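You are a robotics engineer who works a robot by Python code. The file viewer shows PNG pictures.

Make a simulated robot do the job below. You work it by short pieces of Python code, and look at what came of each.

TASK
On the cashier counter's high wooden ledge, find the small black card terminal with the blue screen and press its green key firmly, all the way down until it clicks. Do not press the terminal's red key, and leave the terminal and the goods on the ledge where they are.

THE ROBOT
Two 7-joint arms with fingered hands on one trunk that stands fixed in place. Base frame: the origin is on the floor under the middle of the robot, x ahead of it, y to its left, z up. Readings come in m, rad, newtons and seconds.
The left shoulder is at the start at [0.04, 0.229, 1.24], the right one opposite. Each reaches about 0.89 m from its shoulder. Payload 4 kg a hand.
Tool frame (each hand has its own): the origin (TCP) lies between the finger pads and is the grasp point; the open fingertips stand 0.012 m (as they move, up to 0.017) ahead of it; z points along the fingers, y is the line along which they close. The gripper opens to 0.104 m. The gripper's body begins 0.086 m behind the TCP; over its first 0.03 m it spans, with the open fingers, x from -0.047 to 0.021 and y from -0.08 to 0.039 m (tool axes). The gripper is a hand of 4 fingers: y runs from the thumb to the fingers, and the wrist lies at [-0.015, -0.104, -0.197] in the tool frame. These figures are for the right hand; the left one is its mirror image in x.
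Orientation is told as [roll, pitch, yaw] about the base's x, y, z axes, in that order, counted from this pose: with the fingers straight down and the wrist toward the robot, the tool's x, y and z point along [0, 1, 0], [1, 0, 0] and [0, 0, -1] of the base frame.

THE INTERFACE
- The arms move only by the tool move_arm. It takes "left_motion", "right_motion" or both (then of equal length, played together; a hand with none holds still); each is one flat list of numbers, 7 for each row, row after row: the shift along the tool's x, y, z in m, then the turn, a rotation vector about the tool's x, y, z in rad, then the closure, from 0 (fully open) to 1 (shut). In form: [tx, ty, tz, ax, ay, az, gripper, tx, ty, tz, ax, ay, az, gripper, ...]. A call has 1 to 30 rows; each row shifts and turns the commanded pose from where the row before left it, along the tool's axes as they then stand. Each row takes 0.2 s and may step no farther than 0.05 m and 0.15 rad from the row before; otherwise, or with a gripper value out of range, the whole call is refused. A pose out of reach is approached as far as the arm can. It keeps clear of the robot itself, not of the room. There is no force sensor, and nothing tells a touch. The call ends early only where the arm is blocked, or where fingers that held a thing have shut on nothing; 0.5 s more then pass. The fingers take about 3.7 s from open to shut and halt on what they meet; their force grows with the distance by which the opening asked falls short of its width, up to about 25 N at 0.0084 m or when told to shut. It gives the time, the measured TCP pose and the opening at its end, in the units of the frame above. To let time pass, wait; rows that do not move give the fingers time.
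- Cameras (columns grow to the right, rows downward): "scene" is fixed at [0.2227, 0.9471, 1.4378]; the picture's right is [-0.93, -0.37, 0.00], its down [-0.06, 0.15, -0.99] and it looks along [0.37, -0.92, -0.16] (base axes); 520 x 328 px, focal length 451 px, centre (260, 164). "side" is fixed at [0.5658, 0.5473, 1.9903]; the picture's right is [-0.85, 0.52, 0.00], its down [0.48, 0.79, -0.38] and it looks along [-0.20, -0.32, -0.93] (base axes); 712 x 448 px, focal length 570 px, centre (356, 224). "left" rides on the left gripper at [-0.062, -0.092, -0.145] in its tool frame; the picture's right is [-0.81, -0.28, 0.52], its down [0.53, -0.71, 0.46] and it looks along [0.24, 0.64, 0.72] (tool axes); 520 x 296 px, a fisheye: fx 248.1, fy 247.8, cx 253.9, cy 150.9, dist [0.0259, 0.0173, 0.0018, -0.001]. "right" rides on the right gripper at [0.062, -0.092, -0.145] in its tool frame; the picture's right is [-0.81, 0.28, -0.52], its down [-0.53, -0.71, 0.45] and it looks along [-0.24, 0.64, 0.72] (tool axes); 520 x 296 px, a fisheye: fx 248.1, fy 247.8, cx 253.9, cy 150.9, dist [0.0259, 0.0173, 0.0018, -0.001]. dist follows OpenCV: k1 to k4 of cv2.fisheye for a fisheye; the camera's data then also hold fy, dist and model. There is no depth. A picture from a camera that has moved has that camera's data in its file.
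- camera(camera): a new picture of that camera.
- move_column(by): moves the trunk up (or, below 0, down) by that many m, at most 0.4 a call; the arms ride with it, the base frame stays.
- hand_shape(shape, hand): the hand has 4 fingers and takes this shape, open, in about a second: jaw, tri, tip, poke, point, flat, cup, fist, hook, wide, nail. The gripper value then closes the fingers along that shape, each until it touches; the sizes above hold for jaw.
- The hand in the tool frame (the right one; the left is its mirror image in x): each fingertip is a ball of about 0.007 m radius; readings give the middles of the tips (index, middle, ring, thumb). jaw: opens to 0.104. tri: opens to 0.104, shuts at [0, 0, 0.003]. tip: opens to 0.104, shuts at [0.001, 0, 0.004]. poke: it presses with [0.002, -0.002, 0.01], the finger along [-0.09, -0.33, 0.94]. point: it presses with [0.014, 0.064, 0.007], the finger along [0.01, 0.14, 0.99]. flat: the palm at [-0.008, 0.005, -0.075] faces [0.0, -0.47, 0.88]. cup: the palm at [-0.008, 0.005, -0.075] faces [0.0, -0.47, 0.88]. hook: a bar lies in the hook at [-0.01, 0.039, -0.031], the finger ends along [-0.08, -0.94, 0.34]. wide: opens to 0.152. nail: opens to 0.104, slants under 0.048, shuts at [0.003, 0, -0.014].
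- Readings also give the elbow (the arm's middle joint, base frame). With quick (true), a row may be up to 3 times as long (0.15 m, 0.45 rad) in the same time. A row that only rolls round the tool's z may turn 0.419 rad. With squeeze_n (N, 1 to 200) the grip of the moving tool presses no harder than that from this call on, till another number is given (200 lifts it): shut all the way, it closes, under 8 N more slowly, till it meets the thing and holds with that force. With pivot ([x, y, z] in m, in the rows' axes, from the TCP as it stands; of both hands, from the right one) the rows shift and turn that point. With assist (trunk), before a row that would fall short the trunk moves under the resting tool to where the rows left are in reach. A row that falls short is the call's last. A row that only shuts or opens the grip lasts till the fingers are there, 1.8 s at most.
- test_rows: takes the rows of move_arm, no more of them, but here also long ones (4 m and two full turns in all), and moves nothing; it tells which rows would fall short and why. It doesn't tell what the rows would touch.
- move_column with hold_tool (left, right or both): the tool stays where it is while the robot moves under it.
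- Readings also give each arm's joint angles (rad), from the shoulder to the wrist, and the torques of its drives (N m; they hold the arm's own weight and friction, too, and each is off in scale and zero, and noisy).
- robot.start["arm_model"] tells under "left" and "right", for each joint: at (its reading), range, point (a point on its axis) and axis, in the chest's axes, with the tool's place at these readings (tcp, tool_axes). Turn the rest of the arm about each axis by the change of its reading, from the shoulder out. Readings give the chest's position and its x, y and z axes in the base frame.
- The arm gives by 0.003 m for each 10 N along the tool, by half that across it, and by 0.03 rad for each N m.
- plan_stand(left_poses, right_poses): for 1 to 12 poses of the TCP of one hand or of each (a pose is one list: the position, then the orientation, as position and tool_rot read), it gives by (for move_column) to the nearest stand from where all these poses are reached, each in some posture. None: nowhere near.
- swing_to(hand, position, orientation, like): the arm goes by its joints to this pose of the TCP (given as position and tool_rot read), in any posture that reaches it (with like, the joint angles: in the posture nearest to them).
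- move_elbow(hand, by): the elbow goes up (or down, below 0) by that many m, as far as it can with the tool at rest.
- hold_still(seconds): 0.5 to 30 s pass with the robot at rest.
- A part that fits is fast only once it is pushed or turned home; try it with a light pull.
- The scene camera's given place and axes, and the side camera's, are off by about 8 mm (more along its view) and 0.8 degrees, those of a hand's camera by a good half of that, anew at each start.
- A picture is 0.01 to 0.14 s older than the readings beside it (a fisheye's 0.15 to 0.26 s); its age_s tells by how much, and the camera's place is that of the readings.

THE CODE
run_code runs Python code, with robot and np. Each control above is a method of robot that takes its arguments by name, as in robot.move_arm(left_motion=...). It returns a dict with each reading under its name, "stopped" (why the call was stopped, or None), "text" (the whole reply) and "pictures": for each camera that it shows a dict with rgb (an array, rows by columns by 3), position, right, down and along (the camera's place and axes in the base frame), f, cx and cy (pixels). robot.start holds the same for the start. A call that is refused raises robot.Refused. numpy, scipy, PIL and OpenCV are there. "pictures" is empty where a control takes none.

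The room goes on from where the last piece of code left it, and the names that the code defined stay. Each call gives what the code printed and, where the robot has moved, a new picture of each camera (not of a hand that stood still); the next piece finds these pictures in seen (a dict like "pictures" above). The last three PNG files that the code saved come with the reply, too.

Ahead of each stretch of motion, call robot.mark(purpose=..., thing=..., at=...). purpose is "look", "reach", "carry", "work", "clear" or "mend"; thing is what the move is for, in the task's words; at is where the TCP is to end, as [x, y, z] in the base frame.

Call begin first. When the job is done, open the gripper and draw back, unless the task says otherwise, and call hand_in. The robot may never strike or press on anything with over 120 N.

Request:
begin()

```text
The code runs in /workdir/runs/start0.
t: 0.0
left_position: [0.2868, 0.3513, 1.4069]
left_tool_rot: [0.002, 0.0, 0.003]
left_opening: 0.1034
left_shape: jaw
left_fingertips: [[-0.0054, 0.0574, 0.0031], [0.0109, 0.059, 0.0041], [0.028, 0.0603, 0.0002], [0.0002, -0.059, 0.002]]
left_joint angles: [0.567, 2.11, 0.436, 1.997, 2.189, -1.613, 0.586]
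left_joint torques: [1.22, 10.25, 5.27, -5.84, -0.3, 0.54, -0.06]
left_elbow: [-0.0369, 0.5181, 1.4136]
right_position: [0.4517, 0.0303, 1.3575]
right_tool_rot: [-0.001, -0.002, -0.002]
right_opening: 0.1038
right_shape: jaw
right_fingertips: [[0.0059, 0.0571, 0.0033], [-0.0115, 0.0587, 0.0043], [-0.0282, 0.0595, -0.0003], [0.0001, -0.0589, 0.0028]]
right_joint angles: [2.344, 0.258, -1.492, 1.644, -1.452, 1.672, -1.745]
right_joint torques: [14.85, 2.09, 5.18, -4.53, -0.69, -0.21, 0.06]
right_elbow: [0.2811, -0.288, 1.4795]
trunk travel left (down, up): [-0.445, 0.062]
chest position: [0.0161, -0.0008, 1.2402]
chest axes: [[0.9999, 0.0004, -0.0133], [-0.0004, 1.0, 0.0], [0.0133, 0.0, 0.9999]]
at 0 s; pictures: scene, right, left, side
```

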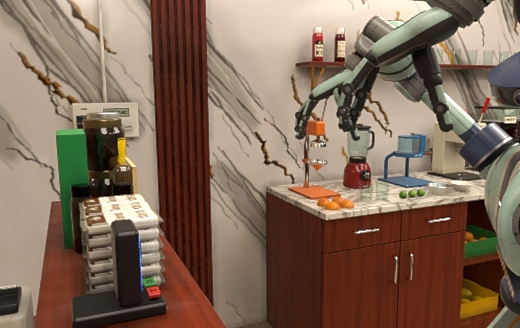

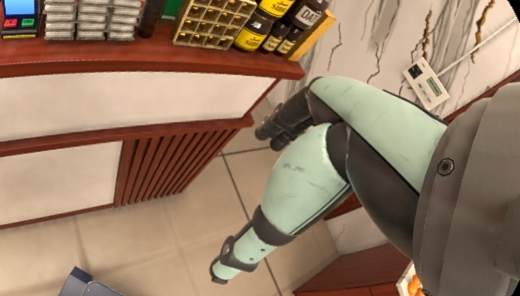

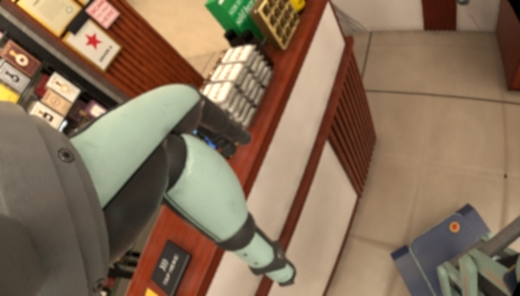

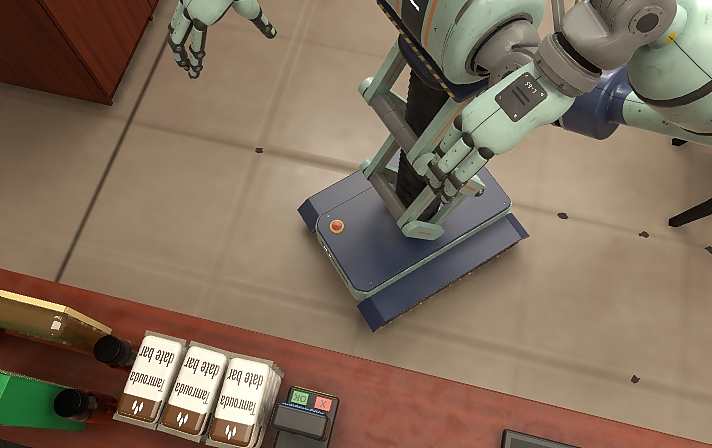

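```python
from PIL import Image
import cv2
S=robot.start
print(S.keys())
P=S['pictures']
for k,v in P.items():
    print(k,{a:b for a,b in v.items() if a!='rgb'})
print(S['arm_model'])
def crop(p,box,s,name):
    im=Image.fromarray(np.asarray(p['rgb']).astype(np.uint8)).crop(box)
    im=im.resize((im.width*s,im.height*s),Image.BICUBIC); im.save(name)
crop(P['scene'],(60,200,200,328),7,'a.png')
crop(P['side'],(250,370,370,448),9,'b.png')
crop(P['right'],(0,0,100,70),9,'c.png')
```

```text
dict_keys(['stopped', 'text', 't', 'left_position', 'left_tool_rot', 'left_opening', 'left_shape', 'left_fingertips', 'left_joint angles', 'left_joint torques', 'left_elbow', 'right_position', 'right_tool_rot', 'right_opening', 'right_shape', 'right_fingertips', 'right_joint angles', 'right_joint torques', 'right_elbow', 'trunk travel left (down, up)', 'chest position', 'chest axes', 'pictures', 'arm_model'])
scene {'position': array([0.2227, 0.9471, 1.4378]), 'right': array([-0.928 , -0.3726,  0.    ]), 'down': array([-0.0583,  0.1453, -0.9877]), 'along': array([ 0.368 , -0.9166, -0.1566]), 'f': 450.6, 'cx': 260.0, 'cy': 164.0, 'age_s': 0.035}
right {'position': array([0.3614, 0.0918, 1.5025]), 'right': array([ 0.2741, -0.8103,  0.5178]), 'down': array([-0.7144, -0.5321, -0.4545]), 'along': array([ 0.6438, -0.2453, -0.7248]), 'f': 248.1, 'cx': 253.9, 'cy': 150.9, 'fy': 247.8, 'dist': array([ 0.0259,  0.0173,  0.0018, -0.001 ]), 'model': 'fisheye', 'age_s': 0.213}
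left {'position': array([0.1966, 0.2877, 1.5521]), 'right': array([-0.2747, -0.81  , -0.5182]), 'down': array([-0.7131,  0.5331, -0.4552]), 'along': array([ 0.645 ,  0.2446, -0.724 ]), 'f': 248.1, 'cx': 253.9, 'cy': 150.9, 'fy': 247.8, 'dist': array([ 0.0259,  0.0173,  0.0018, -0.001 ]), 'model': 'fisheye', 'age_s': 0.173}
side {'position': array([0.5658, 0.5473, 1.9903]), 'right': array([-0.8544,  0.5195,  0.    ]), 'down': array([ 0.4811,  0.7912, -0.3776]), 'along': array([-0.1962, -0.3226, -0.926 ]), 'f': 569.5, 'cx': 356.0, 'cy': 224.0, 'age_s': 0.019}
{'left': {'at': [0.56653, 2.1101, 0.43546, 1.99735, 2.18882, -1.61181, 0.58573], 'range': [[-1.15192, 2.96706], [-0.40143, 2.56563], [-2.56563, 2.56563], [0.03491, 2.51327], [-2.86234, 2.86234], [-2.00713, 2.00713], [-3.00197, 3.00197]], 'point': [[0.0236, 0.1579, 0.0007], [0.0236, 0.2289, 0.0007], [-0.0055, 0.3175, 0.0451], [-0.0563, 0.5179, 0.1731], [0.0062, 0.4832, 0.2506], [0.1406, 0.3647, 0.3686], [0.1748, 0.3648, 0.3255]], 'axis': [[0.0, -1.0, 0.0], [0.8366, 0.0, 0.5478], [0.2813, -0.858, -0.4297], [0.7791, 0.4657, -0.4197], [-0.6264, 0.5523, -0.5501], [-0.4316, -0.8334, -0.3452], [-0.6229, -0.0015, 0.7823]], 'slides': [False, False, False, False, False, False, False], 'tcp': [0.2502, 0.35, 0.1742], 'tool_axes': [[-0.0011, 1.0, 0.001], [0.9996, 0.0011, 0.0266], [0.0266, 0.0011, -0.9996]]}, 'right': {'at': [2.34468, 0.25901, -1.49156, 1.64375, -1.45194, 1.67203, -1.74585], 'range': [[-1.15192, 2.96706], [-0.40143, 2.56563], [-2.56563, 2.56563], [0.03491, 2.51327], [-2.86234, 2.86234], [-2.00713, 2.00713], [-3.00197, 3.00197]], 'point': [[0.0236, -0.158, 0.0007], [0.0236, -0.2289, 0.0007], [0.0941, -0.2554, 0.0715], [0.2624, -0.2879, 0.2438], [0.2909, -0.1946, 0.2839], [0.3068, 0.0155, 0.3238], [0.341, 0.0155, 0.2808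]], 'axis': [[0.0, -1.0, 0.0], [0.7083, 0.0, -0.7059], [0.6824, -0.2562, 0.6846], [-0.7204, -0.0766, 0.6893], [0.0741, 0.9797, 0.1863], [-0.7702, 0.1749, -0.6134], [0.6227, -0.0015, -0.7824]], 'slides': [False, False, False, False, False, False, False], 'tcp': [0.4164, 0.0302, 0.1294], 'tool_axes': [[0.0014, 1.0, -0.0007], [0.9996, -0.0014, 0.0265], [0.0265, -0.0008, -0.9996]]}}
at 0 s; pictures: a.png, b.png, c.png
```

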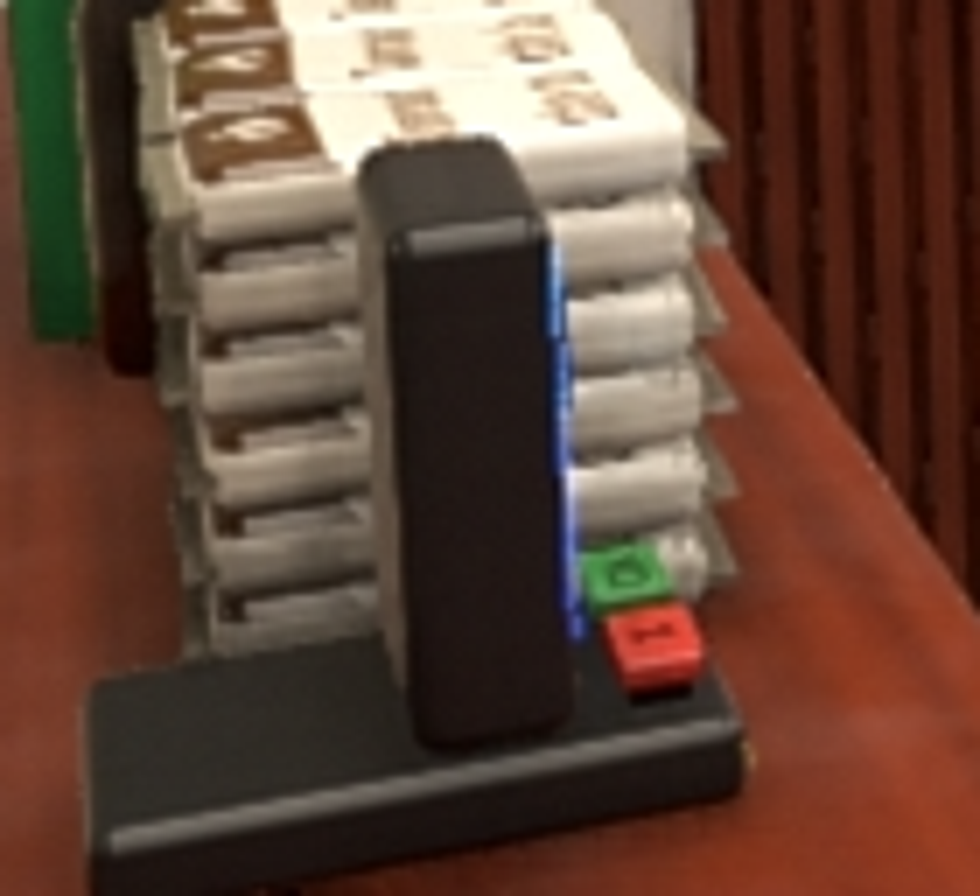

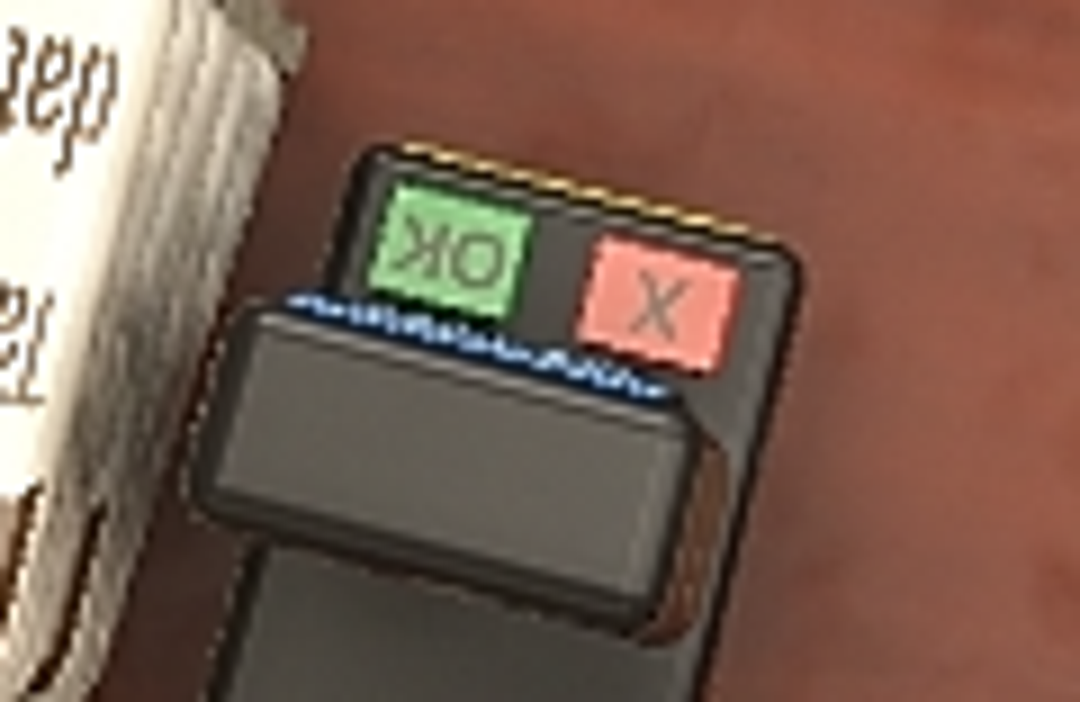

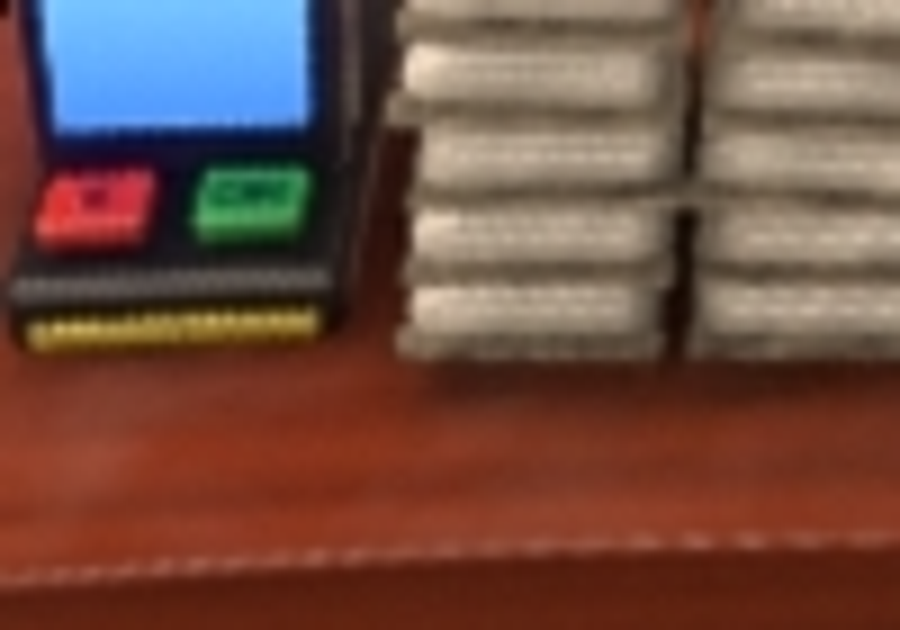

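```python
def ray(p,u,v):
    if p.get('model')=='fisheye':
        K=np.array([[p['f'],0,p['cx']],[0,p['fy'],p['cy']],[0,0,1.]])
        x,y=cv2.fisheye.undistortPoints(np.array([[[u,v]]],float),K,np.array(p['dist']))[0,0]
    else:
        x,y=(u-p['cx'])/p['f'],(v-p['cy'])/p['f']
    d=x*p['right']+y*p['down']+p['along']
    return np.array(p['position']),d/np.linalg.norm(d)
def proj(p,X):
    d=np.array(X)-p['position']; c=np.array([d@p['right'],d@p['down'],d@p['along']])
    if p.get('model')=='fisheye':
        r=np.hypot(c[0],c[1]); th=np.arctan2(r,c[2]); k=p['dist']
        td=th*(1+k[0]*th**2+k[1]*th**4+k[2]*th**6+k[3]*th**8)
        return np.array([p['cx']+p['f']*td*c[0]/r,p['cy']+p['fy']*td*c[1]/r])
    return np.array([p['cx']+p['f']*c[0]/c[2],p['cy']+p['f']*c[1]/c[2]])
def tri(rs):
    A=np.zeros((3,3));b=np.zeros(3)
    for o,d in rs:
        M=np.eye(3)-np.outer(d,d);A+=M;b+=M@o
    X=np.linalg.solve(A,b)
    return X,[np.linalg.norm(np.cross(X-o,d)).round(4) for o,d in rs]
np.set_printoptions(precision=4,suppress=True)
sc=lambda u,v:ray(P['scene'],60+u/7,200+v/7)
sd=lambda u,v:ray(P['side'],250+u/9,370+v/9)
rr=lambda u,v:ray(P['right'],u/9,v/9)
for n,rs in dict(green=[sc(625,570),sd(450,250),rr(255,190)],red=[sc(652,630),sd(660,303),rr(97,193)]).items():
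    print(n,tri(rs),tri(rs[:2]),tri(rs[1:]),tri(rs[::2]))
print('screen top front near',tri([sc(545,220),sd(690,415)]))
print('screen top back near',tri([sc(395,235),sd(645,610)]))
print('screen top front far',tri([sc(495,140),sd(255,315)]))
print('screen top back far',tri([sc(362,155),sd(205,500)]))
print('base front near',tri([sc(738,715),sd(795,255),rr(15,285)]))
crop(P['left'],(150,60,300,200),6,'a.png')
crop(P['scene'],(0,80,260,328),4,'b.png')
crop(P['side'],(0,260,400,448),3,'c.png')
```

```text
green (array([0.5927, 0.4511, 1.1876]), [np.float64(0.0112), np.float64(0.0057), np.float64(0.0114)]) (array([0.5934, 0.4438, 1.1733]), [np.float64(0.0005), np.float64(0.0005)]) (array([0.5923, 0.4472, 1.2038]), [np.float64(0.0004), np.float64(0.0004)]) (array([0.5928, 0.457 , 1.1867]), [np.float64(0.0106), np.float64(0.0106)])
red (array([0.5699, 0.4741, 1.1884]), [np.float64(0.0109), np.float64(0.0057), np.float64(0.0114)]) (array([0.57  , 0.4675, 1.1746]), [np.float64(0.0007), np.float64(0.0007)]) (array([0.5699, 0.4696, 1.2043]), [np.float64(0.0008), np.float64(0.0008)]) (array([0.5701, 0.4802, 1.1875]), [np.float64(0.0103), np.float64(0.0103)])
screen top front near (array([0.5732, 0.4907, 1.2629]), [np.float64(0.0005), np.float64(0.0005)])
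screen top back near (array([0.591 , 0.5092, 1.2635]), [np.float64(0.001), np.float64(0.001)])
screen top front far (array([0.6171, 0.4487, 1.262 ]), [np.float64(0.0003), np.float64(0.0003)])
screen top back far (array([0.6345, 0.4664, 1.2619]), [np.float64(0.0009), np.float64(0.0009)])
base front near (array([0.5493, 0.4775, 1.1764]), [np.float64(0.0109), np.float64(0.0057), np.float64(0.0116)])
at 0 s; pictures: a.png, b.png, c.png
```

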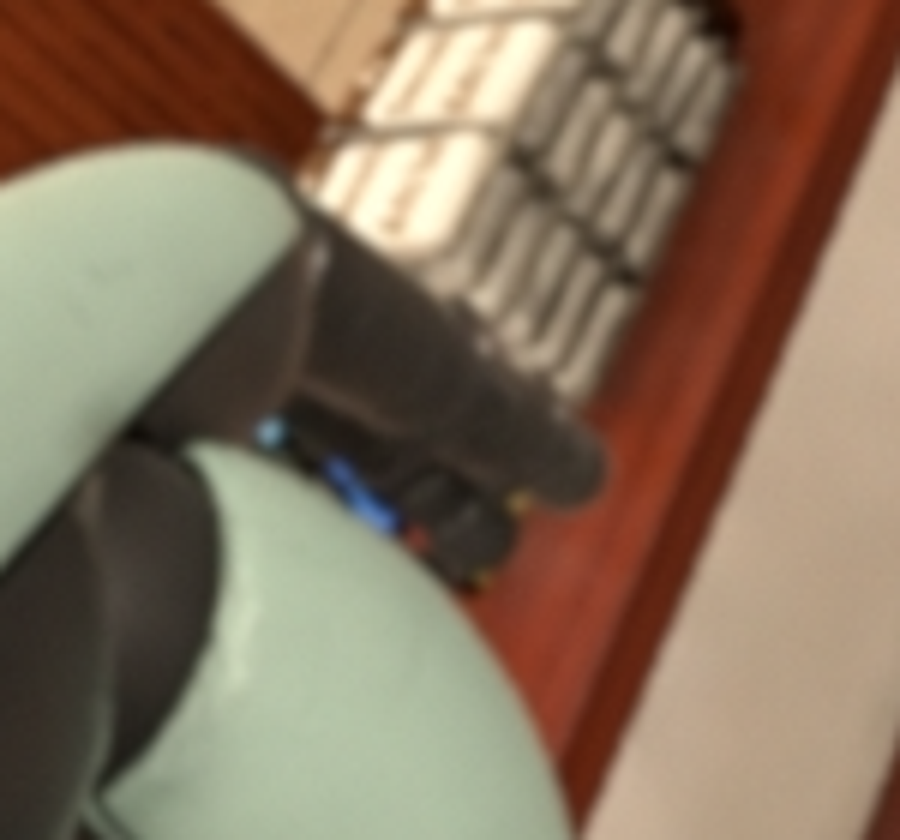

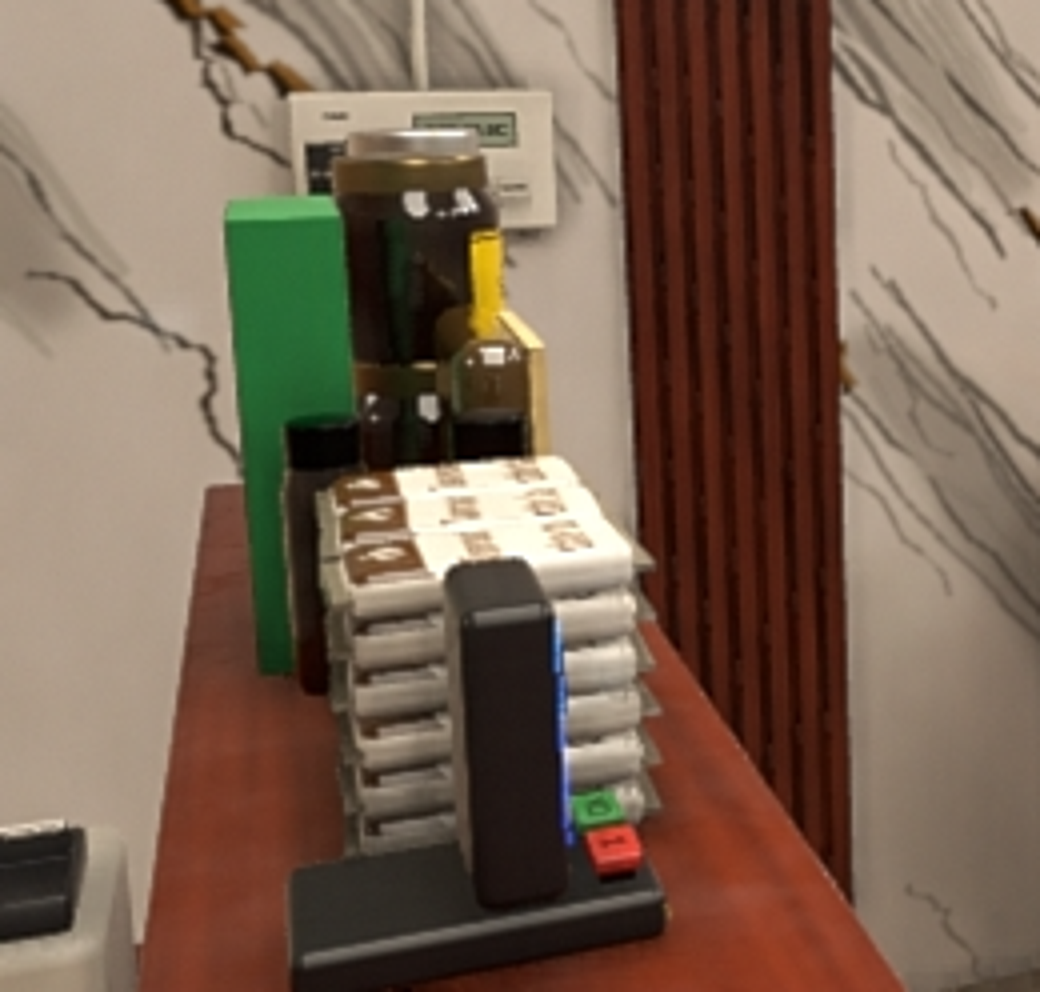

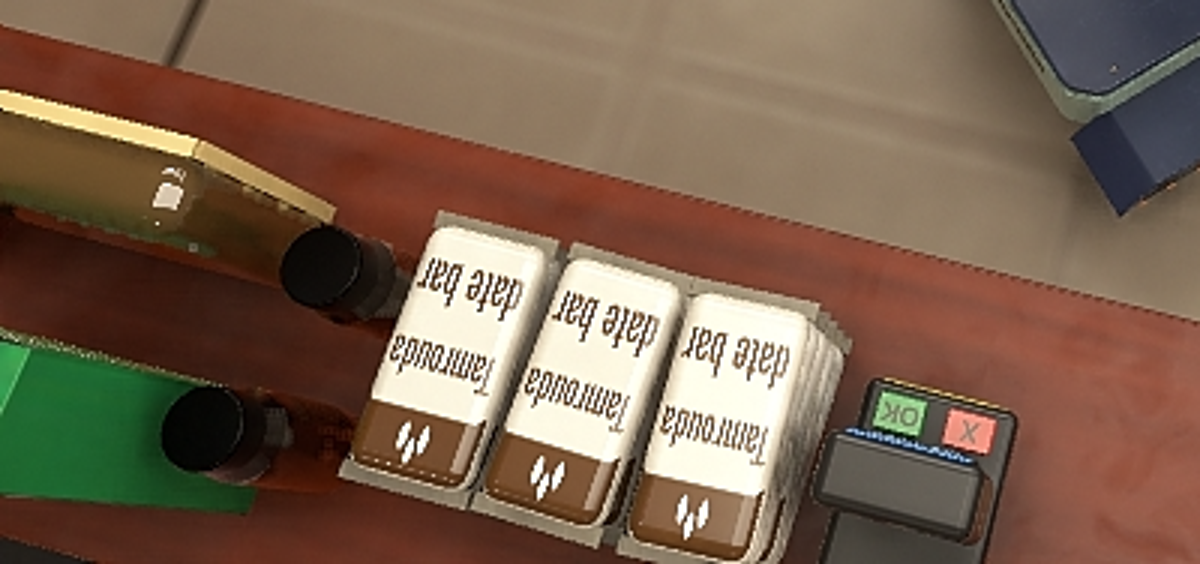

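```python
from scipy.spatial.transform import Rotation as Rot
from PIL import ImageDraw
R0=np.array([[0,1,0],[1,0,0],[0,0,-1.]]).T
def Rof(rpy): return Rot.from_euler('xyz',rpy).as_matrix()@R0
def tips(r,h): return np.array(r[h+'_position'])+np.array(r[h+'_fingertips'])@Rof(r[h+'_tool_rot']).T
def over(p,box,s,name,pts=()):
    im=Image.fromarray(np.asarray(p['rgb']).astype(np.uint8)).crop(box)
    im=im.resize((im.width*s,im.height*s),Image.BICUBIC); d=ImageDraw.Draw(im)
    for X in pts:
        u,v=(proj(p,X)-box[:2])*s; r=0.007*p['f']/np.linalg.norm(X-p['position'])*s
        d.ellipse([u-r,v-r,u+r,v+r],outline=(255,0,255)); d.ellipse([u-1,v-1,u+1,v+1],fill=(255,0,255))
        print(name,np.round([u,v]))
    im.save(name)
T=list(tips(S,'left'))+list(tips(S,'right'))
over(P['scene'],(280,90,480,170),6,'a.png',T)
over(P['side'],(150,0,300,100),7,'b.png',T[4:])
over(P['side'],(400,130,510,230),8,'c.png',T[:4])
```

```text
a.png [380. 170.]
a.png [358. 179.]
a.png [335. 164.]
a.png [942. 178.]
a.png [ 90. 255.]
a.png [100. 254.]
a.png [112. 237.]
a.png [422. 264.]
b.png [312. 569.]
b.png [267. 512.]
b.png [221. 438.]
b.png [833. 295.]
c.png [241. 442.]
c.png [296. 538.]
c.png [361. 626.]
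c.png [916.  97.]
at 0 s; pictures: a.png, b.png, c.png
```

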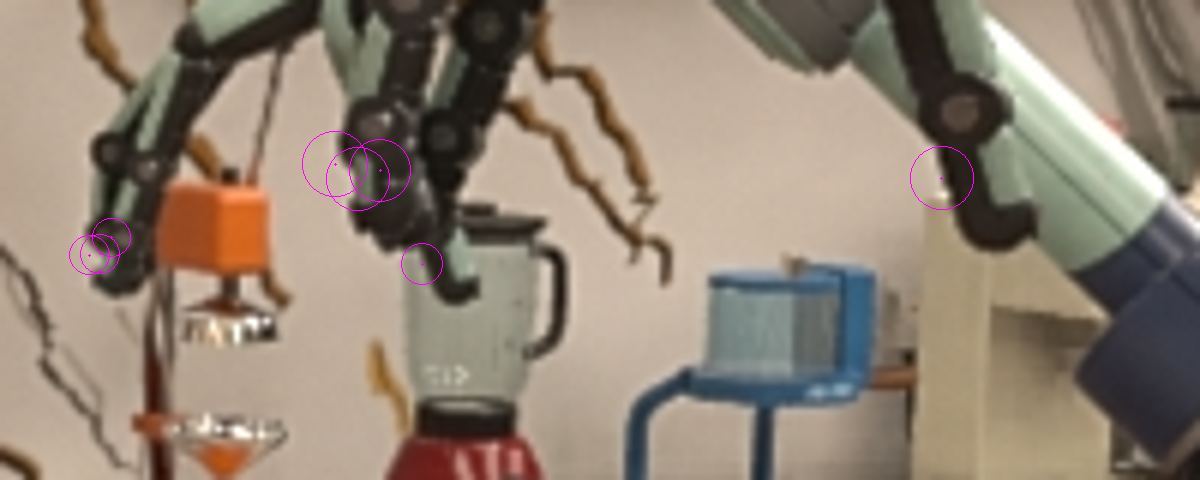

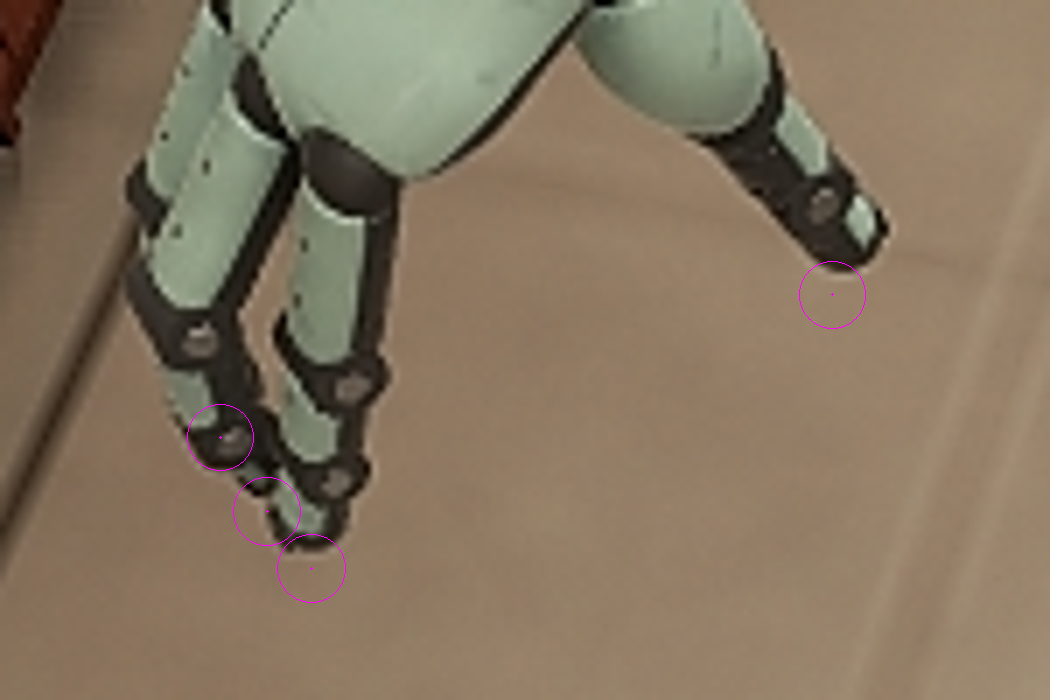

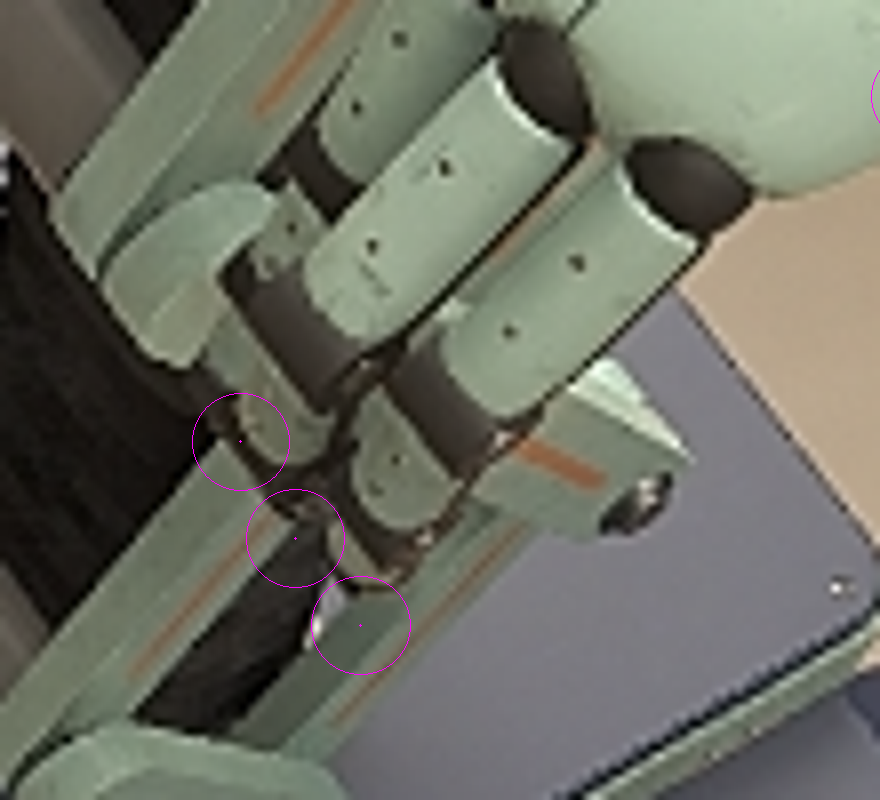

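```python
osc=np.array([6.5,5.5]); osd=np.array([1.5,-8.5])
sc=lambda u,v:ray(P['scene'],60+u/7-osc[0],200+v/7-osc[1])
sd=lambda u,v:ray(P['side'],250+u/9-osd[0],370+v/9-osd[1])
G,e=tri([sc(625,570),sd(450,250),rr(255,190)]);print('green',G,e,tri([sc(625,570),sd(450,250)]))
Rd,e=tri([sc(652,630),sd(660,303),rr(97,193)]);print('red',Rd,e)
lat=Rd-G;lat[2]=0;lat/=np.linalg.norm(lat); n=np.array([lat[1],-lat[0],0]); up=np.array([0,0,1.])
print('n',n,np.degrees(np.arctan2(n[1],n[0])))
G2=tri([sc(625,570),sd(450,250)])[0]
F=np.array([n,lat,up])
for nm,a,b in [('scr top front near',(545,220),(690,415)),('scr top front far',(495,140),(255,315)),('bar top front near',(680,105),(170,-30)),('base front near',(738,715),(795,255))]:
    X,e=tri([sc(*a),sd(*b)]);print(nm,F@(X-G2),e)
def onz(r,z): o,d=r; return o+d*(z-o[2])/d[2]
for c in [(395,182),(533,212),(508,320),(367,285)]: print('key corner',F@(onz(sd(*c),G2[2])-G2))
def rows_from(p0,Ra,poses,g=0.):
    out=[]
    for p,Rb in poses:
        out+=list(Ra.T@(p-p0))+list(Rot.from_matrix(Ra.T@Rb).as_rotvec())+[g]; p0,Ra=p,Rb
    return [float(x) for x in out]
yaw=np.radians(44); rpy=[0,-np.radians(30),yaw]; Rp=Rof(rpy)
p0=np.array(S['left_position']);Ra=Rof(S['left_tool_rot'])
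hov=G-0.022*n+0.055*up
def path(p0,Ra,p1,Rb,N,ctrl=None):
    rv=Rot.from_matrix(Ra.T@Rb).as_rotvec(); L=[]
    for i in range(1,N+1):
        t=i/N; s=t*t*(3-2*t)
        p=p0+(p1-p0)*s if ctrl is None else (1-s)**2*p0+2*s*(1-s)*ctrl+s*s*p1
        L.append((p,Ra@Rot.from_rotvec(rv*s).as_matrix()))
    return L
L=path(p0,Ra,hov,Rp,14,hov-0.08*n+0.11*up)
rows=rows_from(p0,Ra,L)
print(hov,np.linalg.norm(np.array(rows).reshape(-1,7)[:,:3],axis=1))
print(robot.test_rows(left_motion=rows_from(p0,Ra,L+[(G+0.02*up,Rp),(G-0.005*up,Rp)]))['text'])
```

```text
green [0.5983 0.4563 1.1902] [np.float64(0.0051), np.float64(0.0024), np.float64(0.0048)] (array([0.599 , 0.4529, 1.184 ]), [np.float64(0.0009), np.float64(0.0009)])
red [0.5754 0.4792 1.1909] [np.float64(0.0052), np.float64(0.0024), np.float64(0.0049)]
n [0.7058 0.7084 0.    ] 45.10217663243483
scr top front near [0.0175 0.0463 0.0875] [np.float64(0.0006), np.float64(0.0006)]
scr top front far [ 0.0191 -0.0133  0.0875] [np.float64(0.0005), np.float64(0.0005)]
bar top front near [-0.0212 -0.038   0.0844] [np.float64(0.0002), np.float64(0.0002)]
base front near [-0.0124  0.0501 -0.0113] [np.float64(0.0011), np.float64(0.0011)]
key corner [-0.0066 -0.0108  0.    ]
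key corner [-0.0073  0.0106  0.    ]
key corner [0.0085 0.011  0.    ]
key corner [ 0.0086 -0.0108  0.    ]
[0.5828 0.4407 1.2452] [0.0072 0.0197 0.0293 0.0356 0.039  0.0398 0.0385 0.0358 0.032  0.0277
 0.0228 0.0174 0.0112 0.004 ]
every row is in reach
left fingertips at the last pose, as now bent (base frame): [[0.639, 0.486, 1.212], [0.628, 0.499, 1.212], [0.615, 0.511, 1.215], [0.561, 0.42, 1.154]]
at 0 s; pictures: scene, side
```

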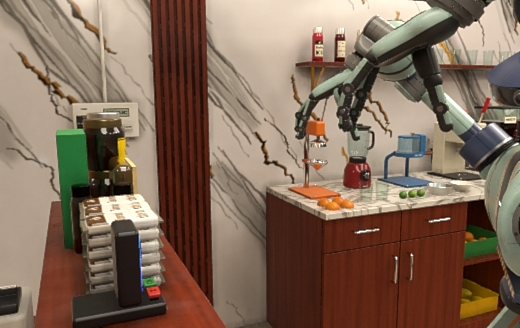

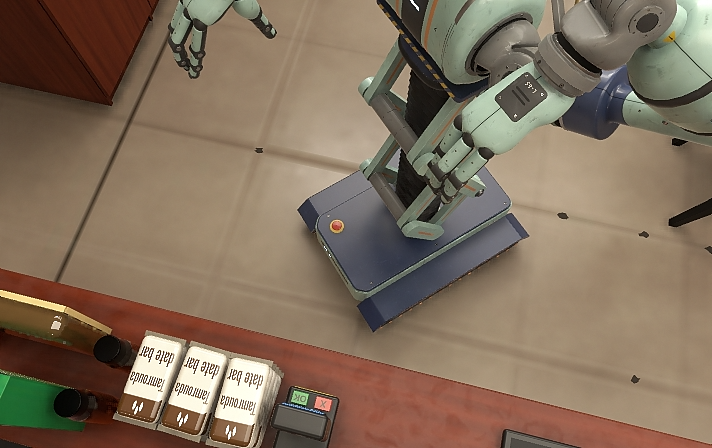

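```python
robot.mark(purpose="reach",thing="green key of the card terminal",at=[float(x) for x in hov])
r=robot.hand_shape(shape="poke",hand="left");print(r['text'])
for t in r['left_fingertips']: print(F@(Rp@np.array(t)))
```

```text
t: 1.6
left_position: [0.2864, 0.3501, 1.4074]
left_tool_rot: [0.002, 0.0, 0.003]
left_opening: 0.0
left_shape: poke
left_fingertips: [[-0.0025, 0.0069, 0.005], [0.0091, -0.0028, -0.0431], [0.0248, -0.0064, -0.0497], [-0.0111, -0.0005, -0.0379]]
left_joint angles: [0.567, 2.108, 0.435, 1.998, 2.189, -1.613, 0.586]
left_joint torques: [1.16, 9.61, 5.28, -6.13, -0.31, 0.48, -0.08]
left_elbow: [-0.0375, 0.5189, 1.4137]
right_position: [0.4534, 0.0308, 1.3571]
right_tool_rot: [-0.002, -0.002, -0.002]
right_opening: 0.1038
right_shape: jaw
right_fingertips: [[0.0059, 0.0571, 0.0033], [-0.0115, 0.0587, 0.0043], [-0.0282, 0.0595, -0.0003], [0.0001, -0.0589, 0.0028]]
right_joint angles: [2.344, 0.262, -1.492, 1.646, -1.452, 1.672, -1.745]
right_joint torques: [14.71, 2.45, 5.21, -4.74, -0.65, -0.19, 0.06]
right_elbow: [0.2821, -0.2891, 1.4805]
trunk travel left (down, up): [-0.445, 0.062]
chest position: [0.0161, -0.0007, 1.2402]
chest axes: [[0.9999, 0.0003, -0.0132], [-0.0003, 1.0, 0.0], [0.0132, 0.0, 0.9999]]
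[ 0.0084 -0.0027 -0.0009]
[-0.0238  0.0096  0.0359]
[-0.0299  0.0254  0.0398]
[-0.0196 -0.0107  0.0326]
at 2 s; pictures: scene, left, side
```

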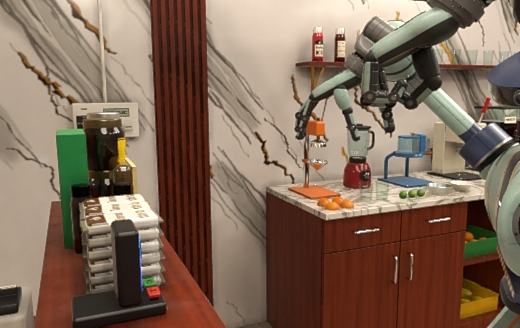

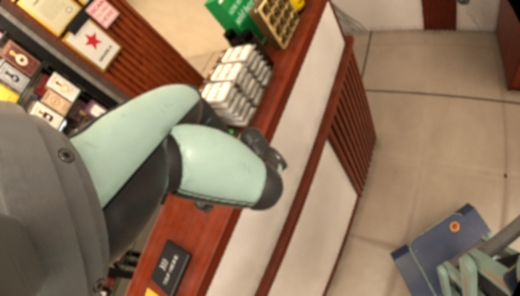

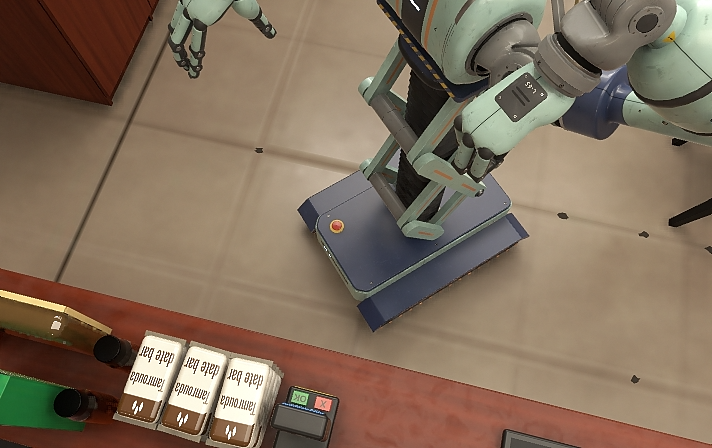

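```python
r=robot.camera(camera='scene');print(r['text'])
print(r.keys())
over(r['pictures']['scene'],(340,0,490,150),7,'a.png',tips(r,'left') if 'left_fingertips' in r else [])
over(seen['left'],(160,70,320,220),6,'b.png',list(tips(r,'left'))+[G] if 'left_fingertips' in r else [G])
r_a=r; seen_a=dict(seen)
```

```text
taken
dict_keys(['stopped', 'text', 'taken', 'pictures'])
b.png [406. 400.]
at 2 s; pictures: a.png, b.png
```

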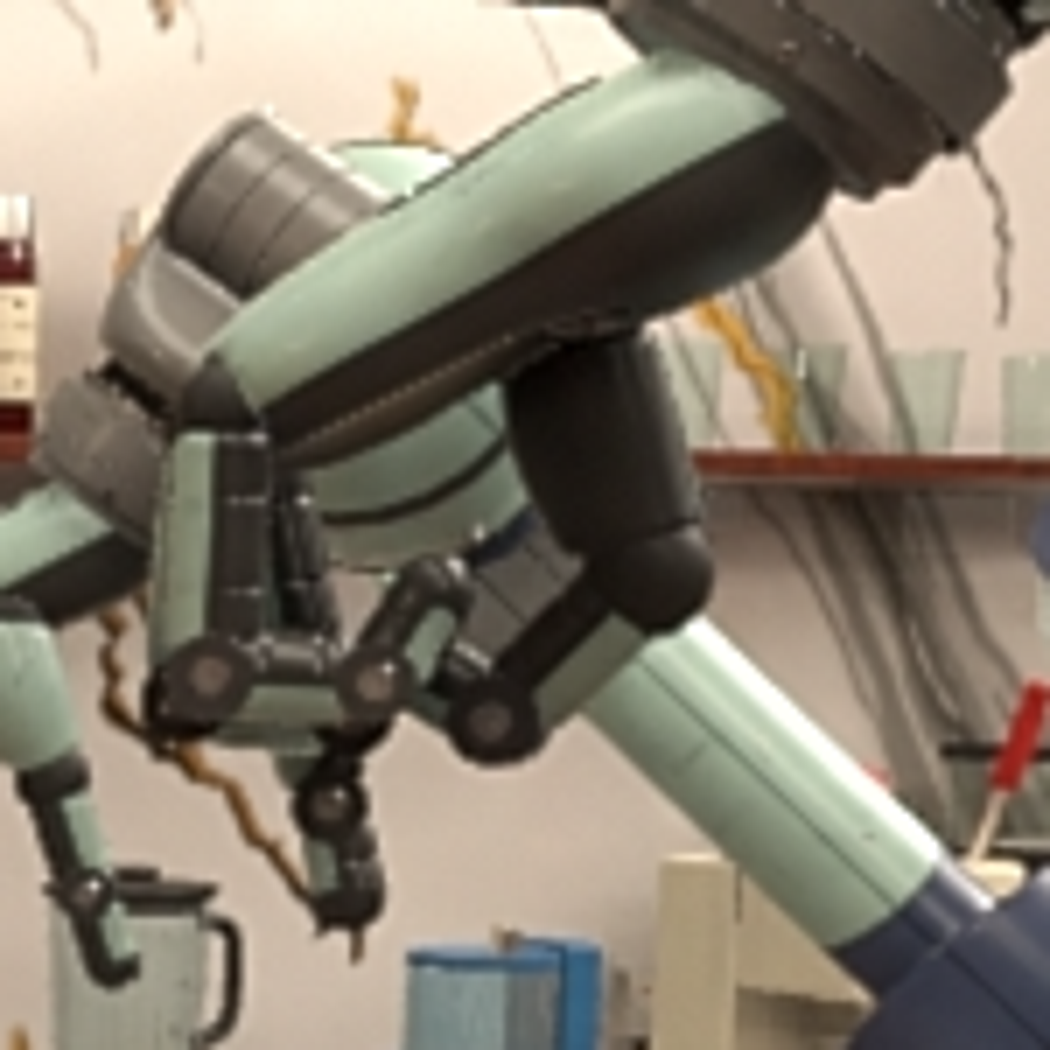

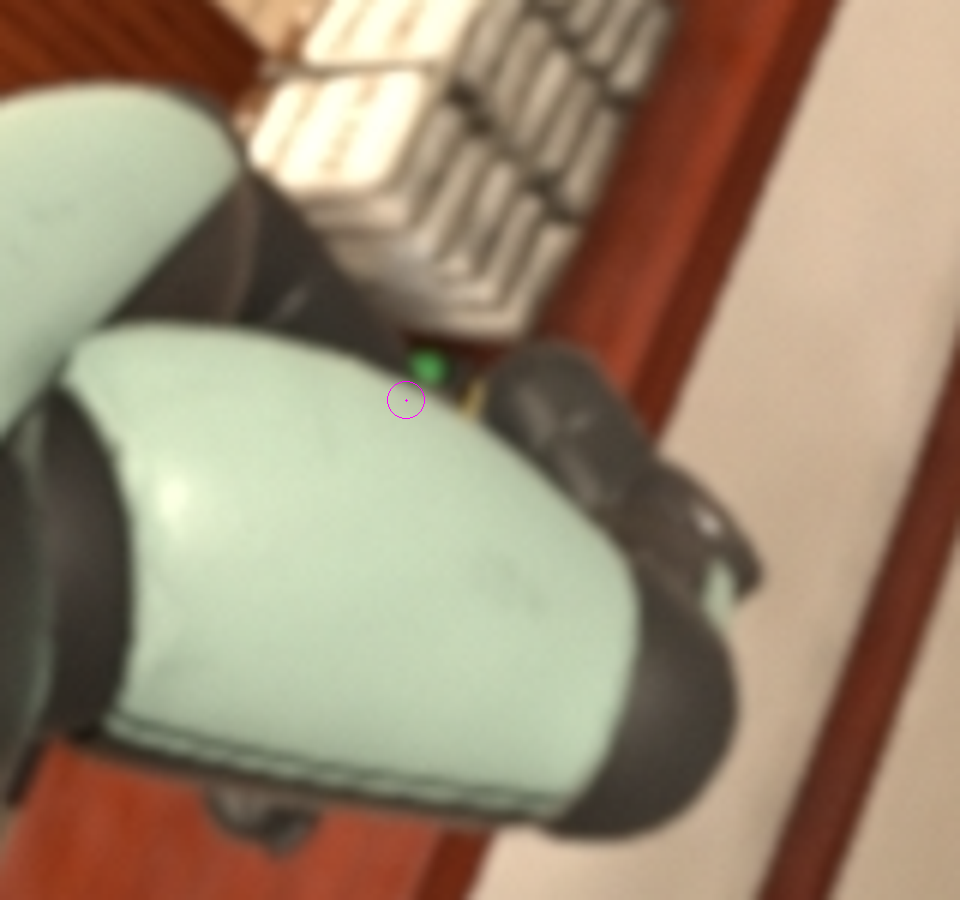

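```python
Rp=Rof([0,-np.radians(35),np.radians(53)])
tip=np.array([-0.0025,0.0069,0.005])
p0=np.array([0.2868,0.3513,1.4069]);Ra=Rof([0.002,0,0.003])
hov=G-0.014*n+0.042*up-Rp@tip
L=path(p0,Ra,hov,Rp,14,hov-0.08*n+0.11*up)
print(robot.test_rows(left_motion=rows_from(p0,Ra,L+[(G+0.02*up-Rp@tip,Rp),(G-0.01*up-Rp@tip,Rp)]))['text'])
t=robot.test_rows(left_motion=rows_from(p0,Ra,L))
if 'every row is in reach' in t['text']:
    robot.mark(purpose="reach",thing="green key of the card terminal",at=[float(x) for x in hov])
    r1=robot.move_arm(left_motion=rows_from(p0,Ra,L));print(r1['text']);print(hov,tips(r1,'left'))
```

```text
every row is in reach
left fingertips at the last pose, as now bent (base frame): [[0.597, 0.455, 1.18], [0.567, 0.433, 1.214], [0.55, 0.437, 1.217], [0.585, 0.426, 1.211]]
t: 5.0
left_position: [0.5807, 0.4388, 1.2309]
left_tool_rot: [-0.005, -0.61, 0.928]
left_opening: 0.0
left_shape: poke
left_fingertips: [[-0.002, 0.0014, 0.0027], [0.0076, -0.0035, -0.0472], [0.0254, -0.0076, -0.0552], [-0.0059, -0.0029, -0.0415]]
left_joint angles: [-0.557, 2.306, 0.557, 2.002, 0.84, -1.545, 1.946]
left_joint torques: [14.16, 8.64, 8.07, -5.02, -0.78, -0.27, -0.06]
left_elbow: [0.1912, 0.4732, 1.4325]
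right_position: [0.4536, 0.0304, 1.3568]
right_tool_rot: [-0.002, -0.002, -0.002]
right_opening: 0.1038
right_shape: jaw
right_fingertips: [[0.0059, 0.0571, 0.0033], [-0.0115, 0.0587, 0.0043], [-0.0282, 0.0595, -0.0003], [0.0001, -0.0589, 0.0028]]
right_joint angles: [2.344, 0.262, -1.491, 1.644, -1.452, 1.674, -1.747]
right_joint torques: [15.47, 1.77, 5.32, -4.83, -0.52, -0.1, 0.08]
right_elbow: [0.2821, -0.2876, 1.4774]
left joints allow a turn about the tool's z of: [4.014, -1.396]
trunk travel left (down, up): [-0.445, 0.062]
chest position: [0.016, 0.0003, 1.238]
chest axes: [[0.9999, 0.0001, -0.0135], [-0.0001, 1.0, 0.0002], [0.0135, -0.0002, 0.9999]]
[0.5813 0.4411 1.2324] [[0.5839 0.4397 1.2295]
 [0.5565 0.4196 1.2676]
 [0.5375 0.424  1.2717]
 [0.5696 0.4144 1.2633]]
at 5 s; pictures: scene, left, side
```

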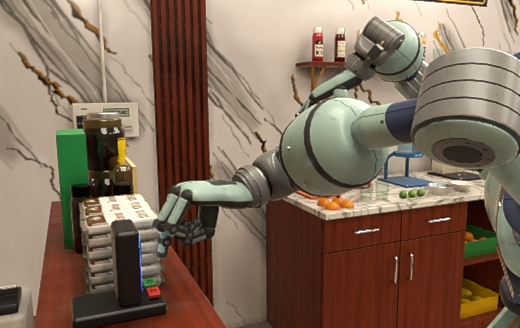

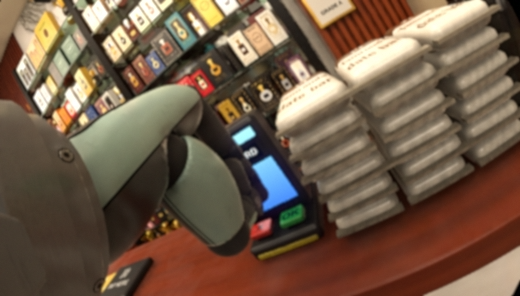

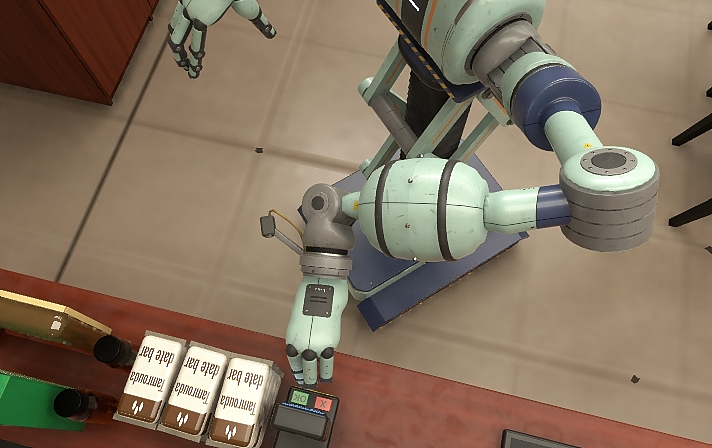

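```python
Q=dict(seen)
over(Q['scene'],(105,205,205,315),9,'a.png',[tips(r1,'left')[0],G])
over(Q['side'],(265,345,350,430),12,'b.png',[tips(r1,'left')[0],G])
over(Q['left'],(210,130,350,270),7,'c.png',[tips(r1,'left')[0],G,Rd])
```

```text
a.png [455. 345.]
a.png [323. 610.]
b.png [429. 507.]
b.png [421. 747.]
c.png [323. 457.]
c.png [525. 594.]
c.png [315. 682.]
at 5 s; pictures: a.png, b.png, c.png
```

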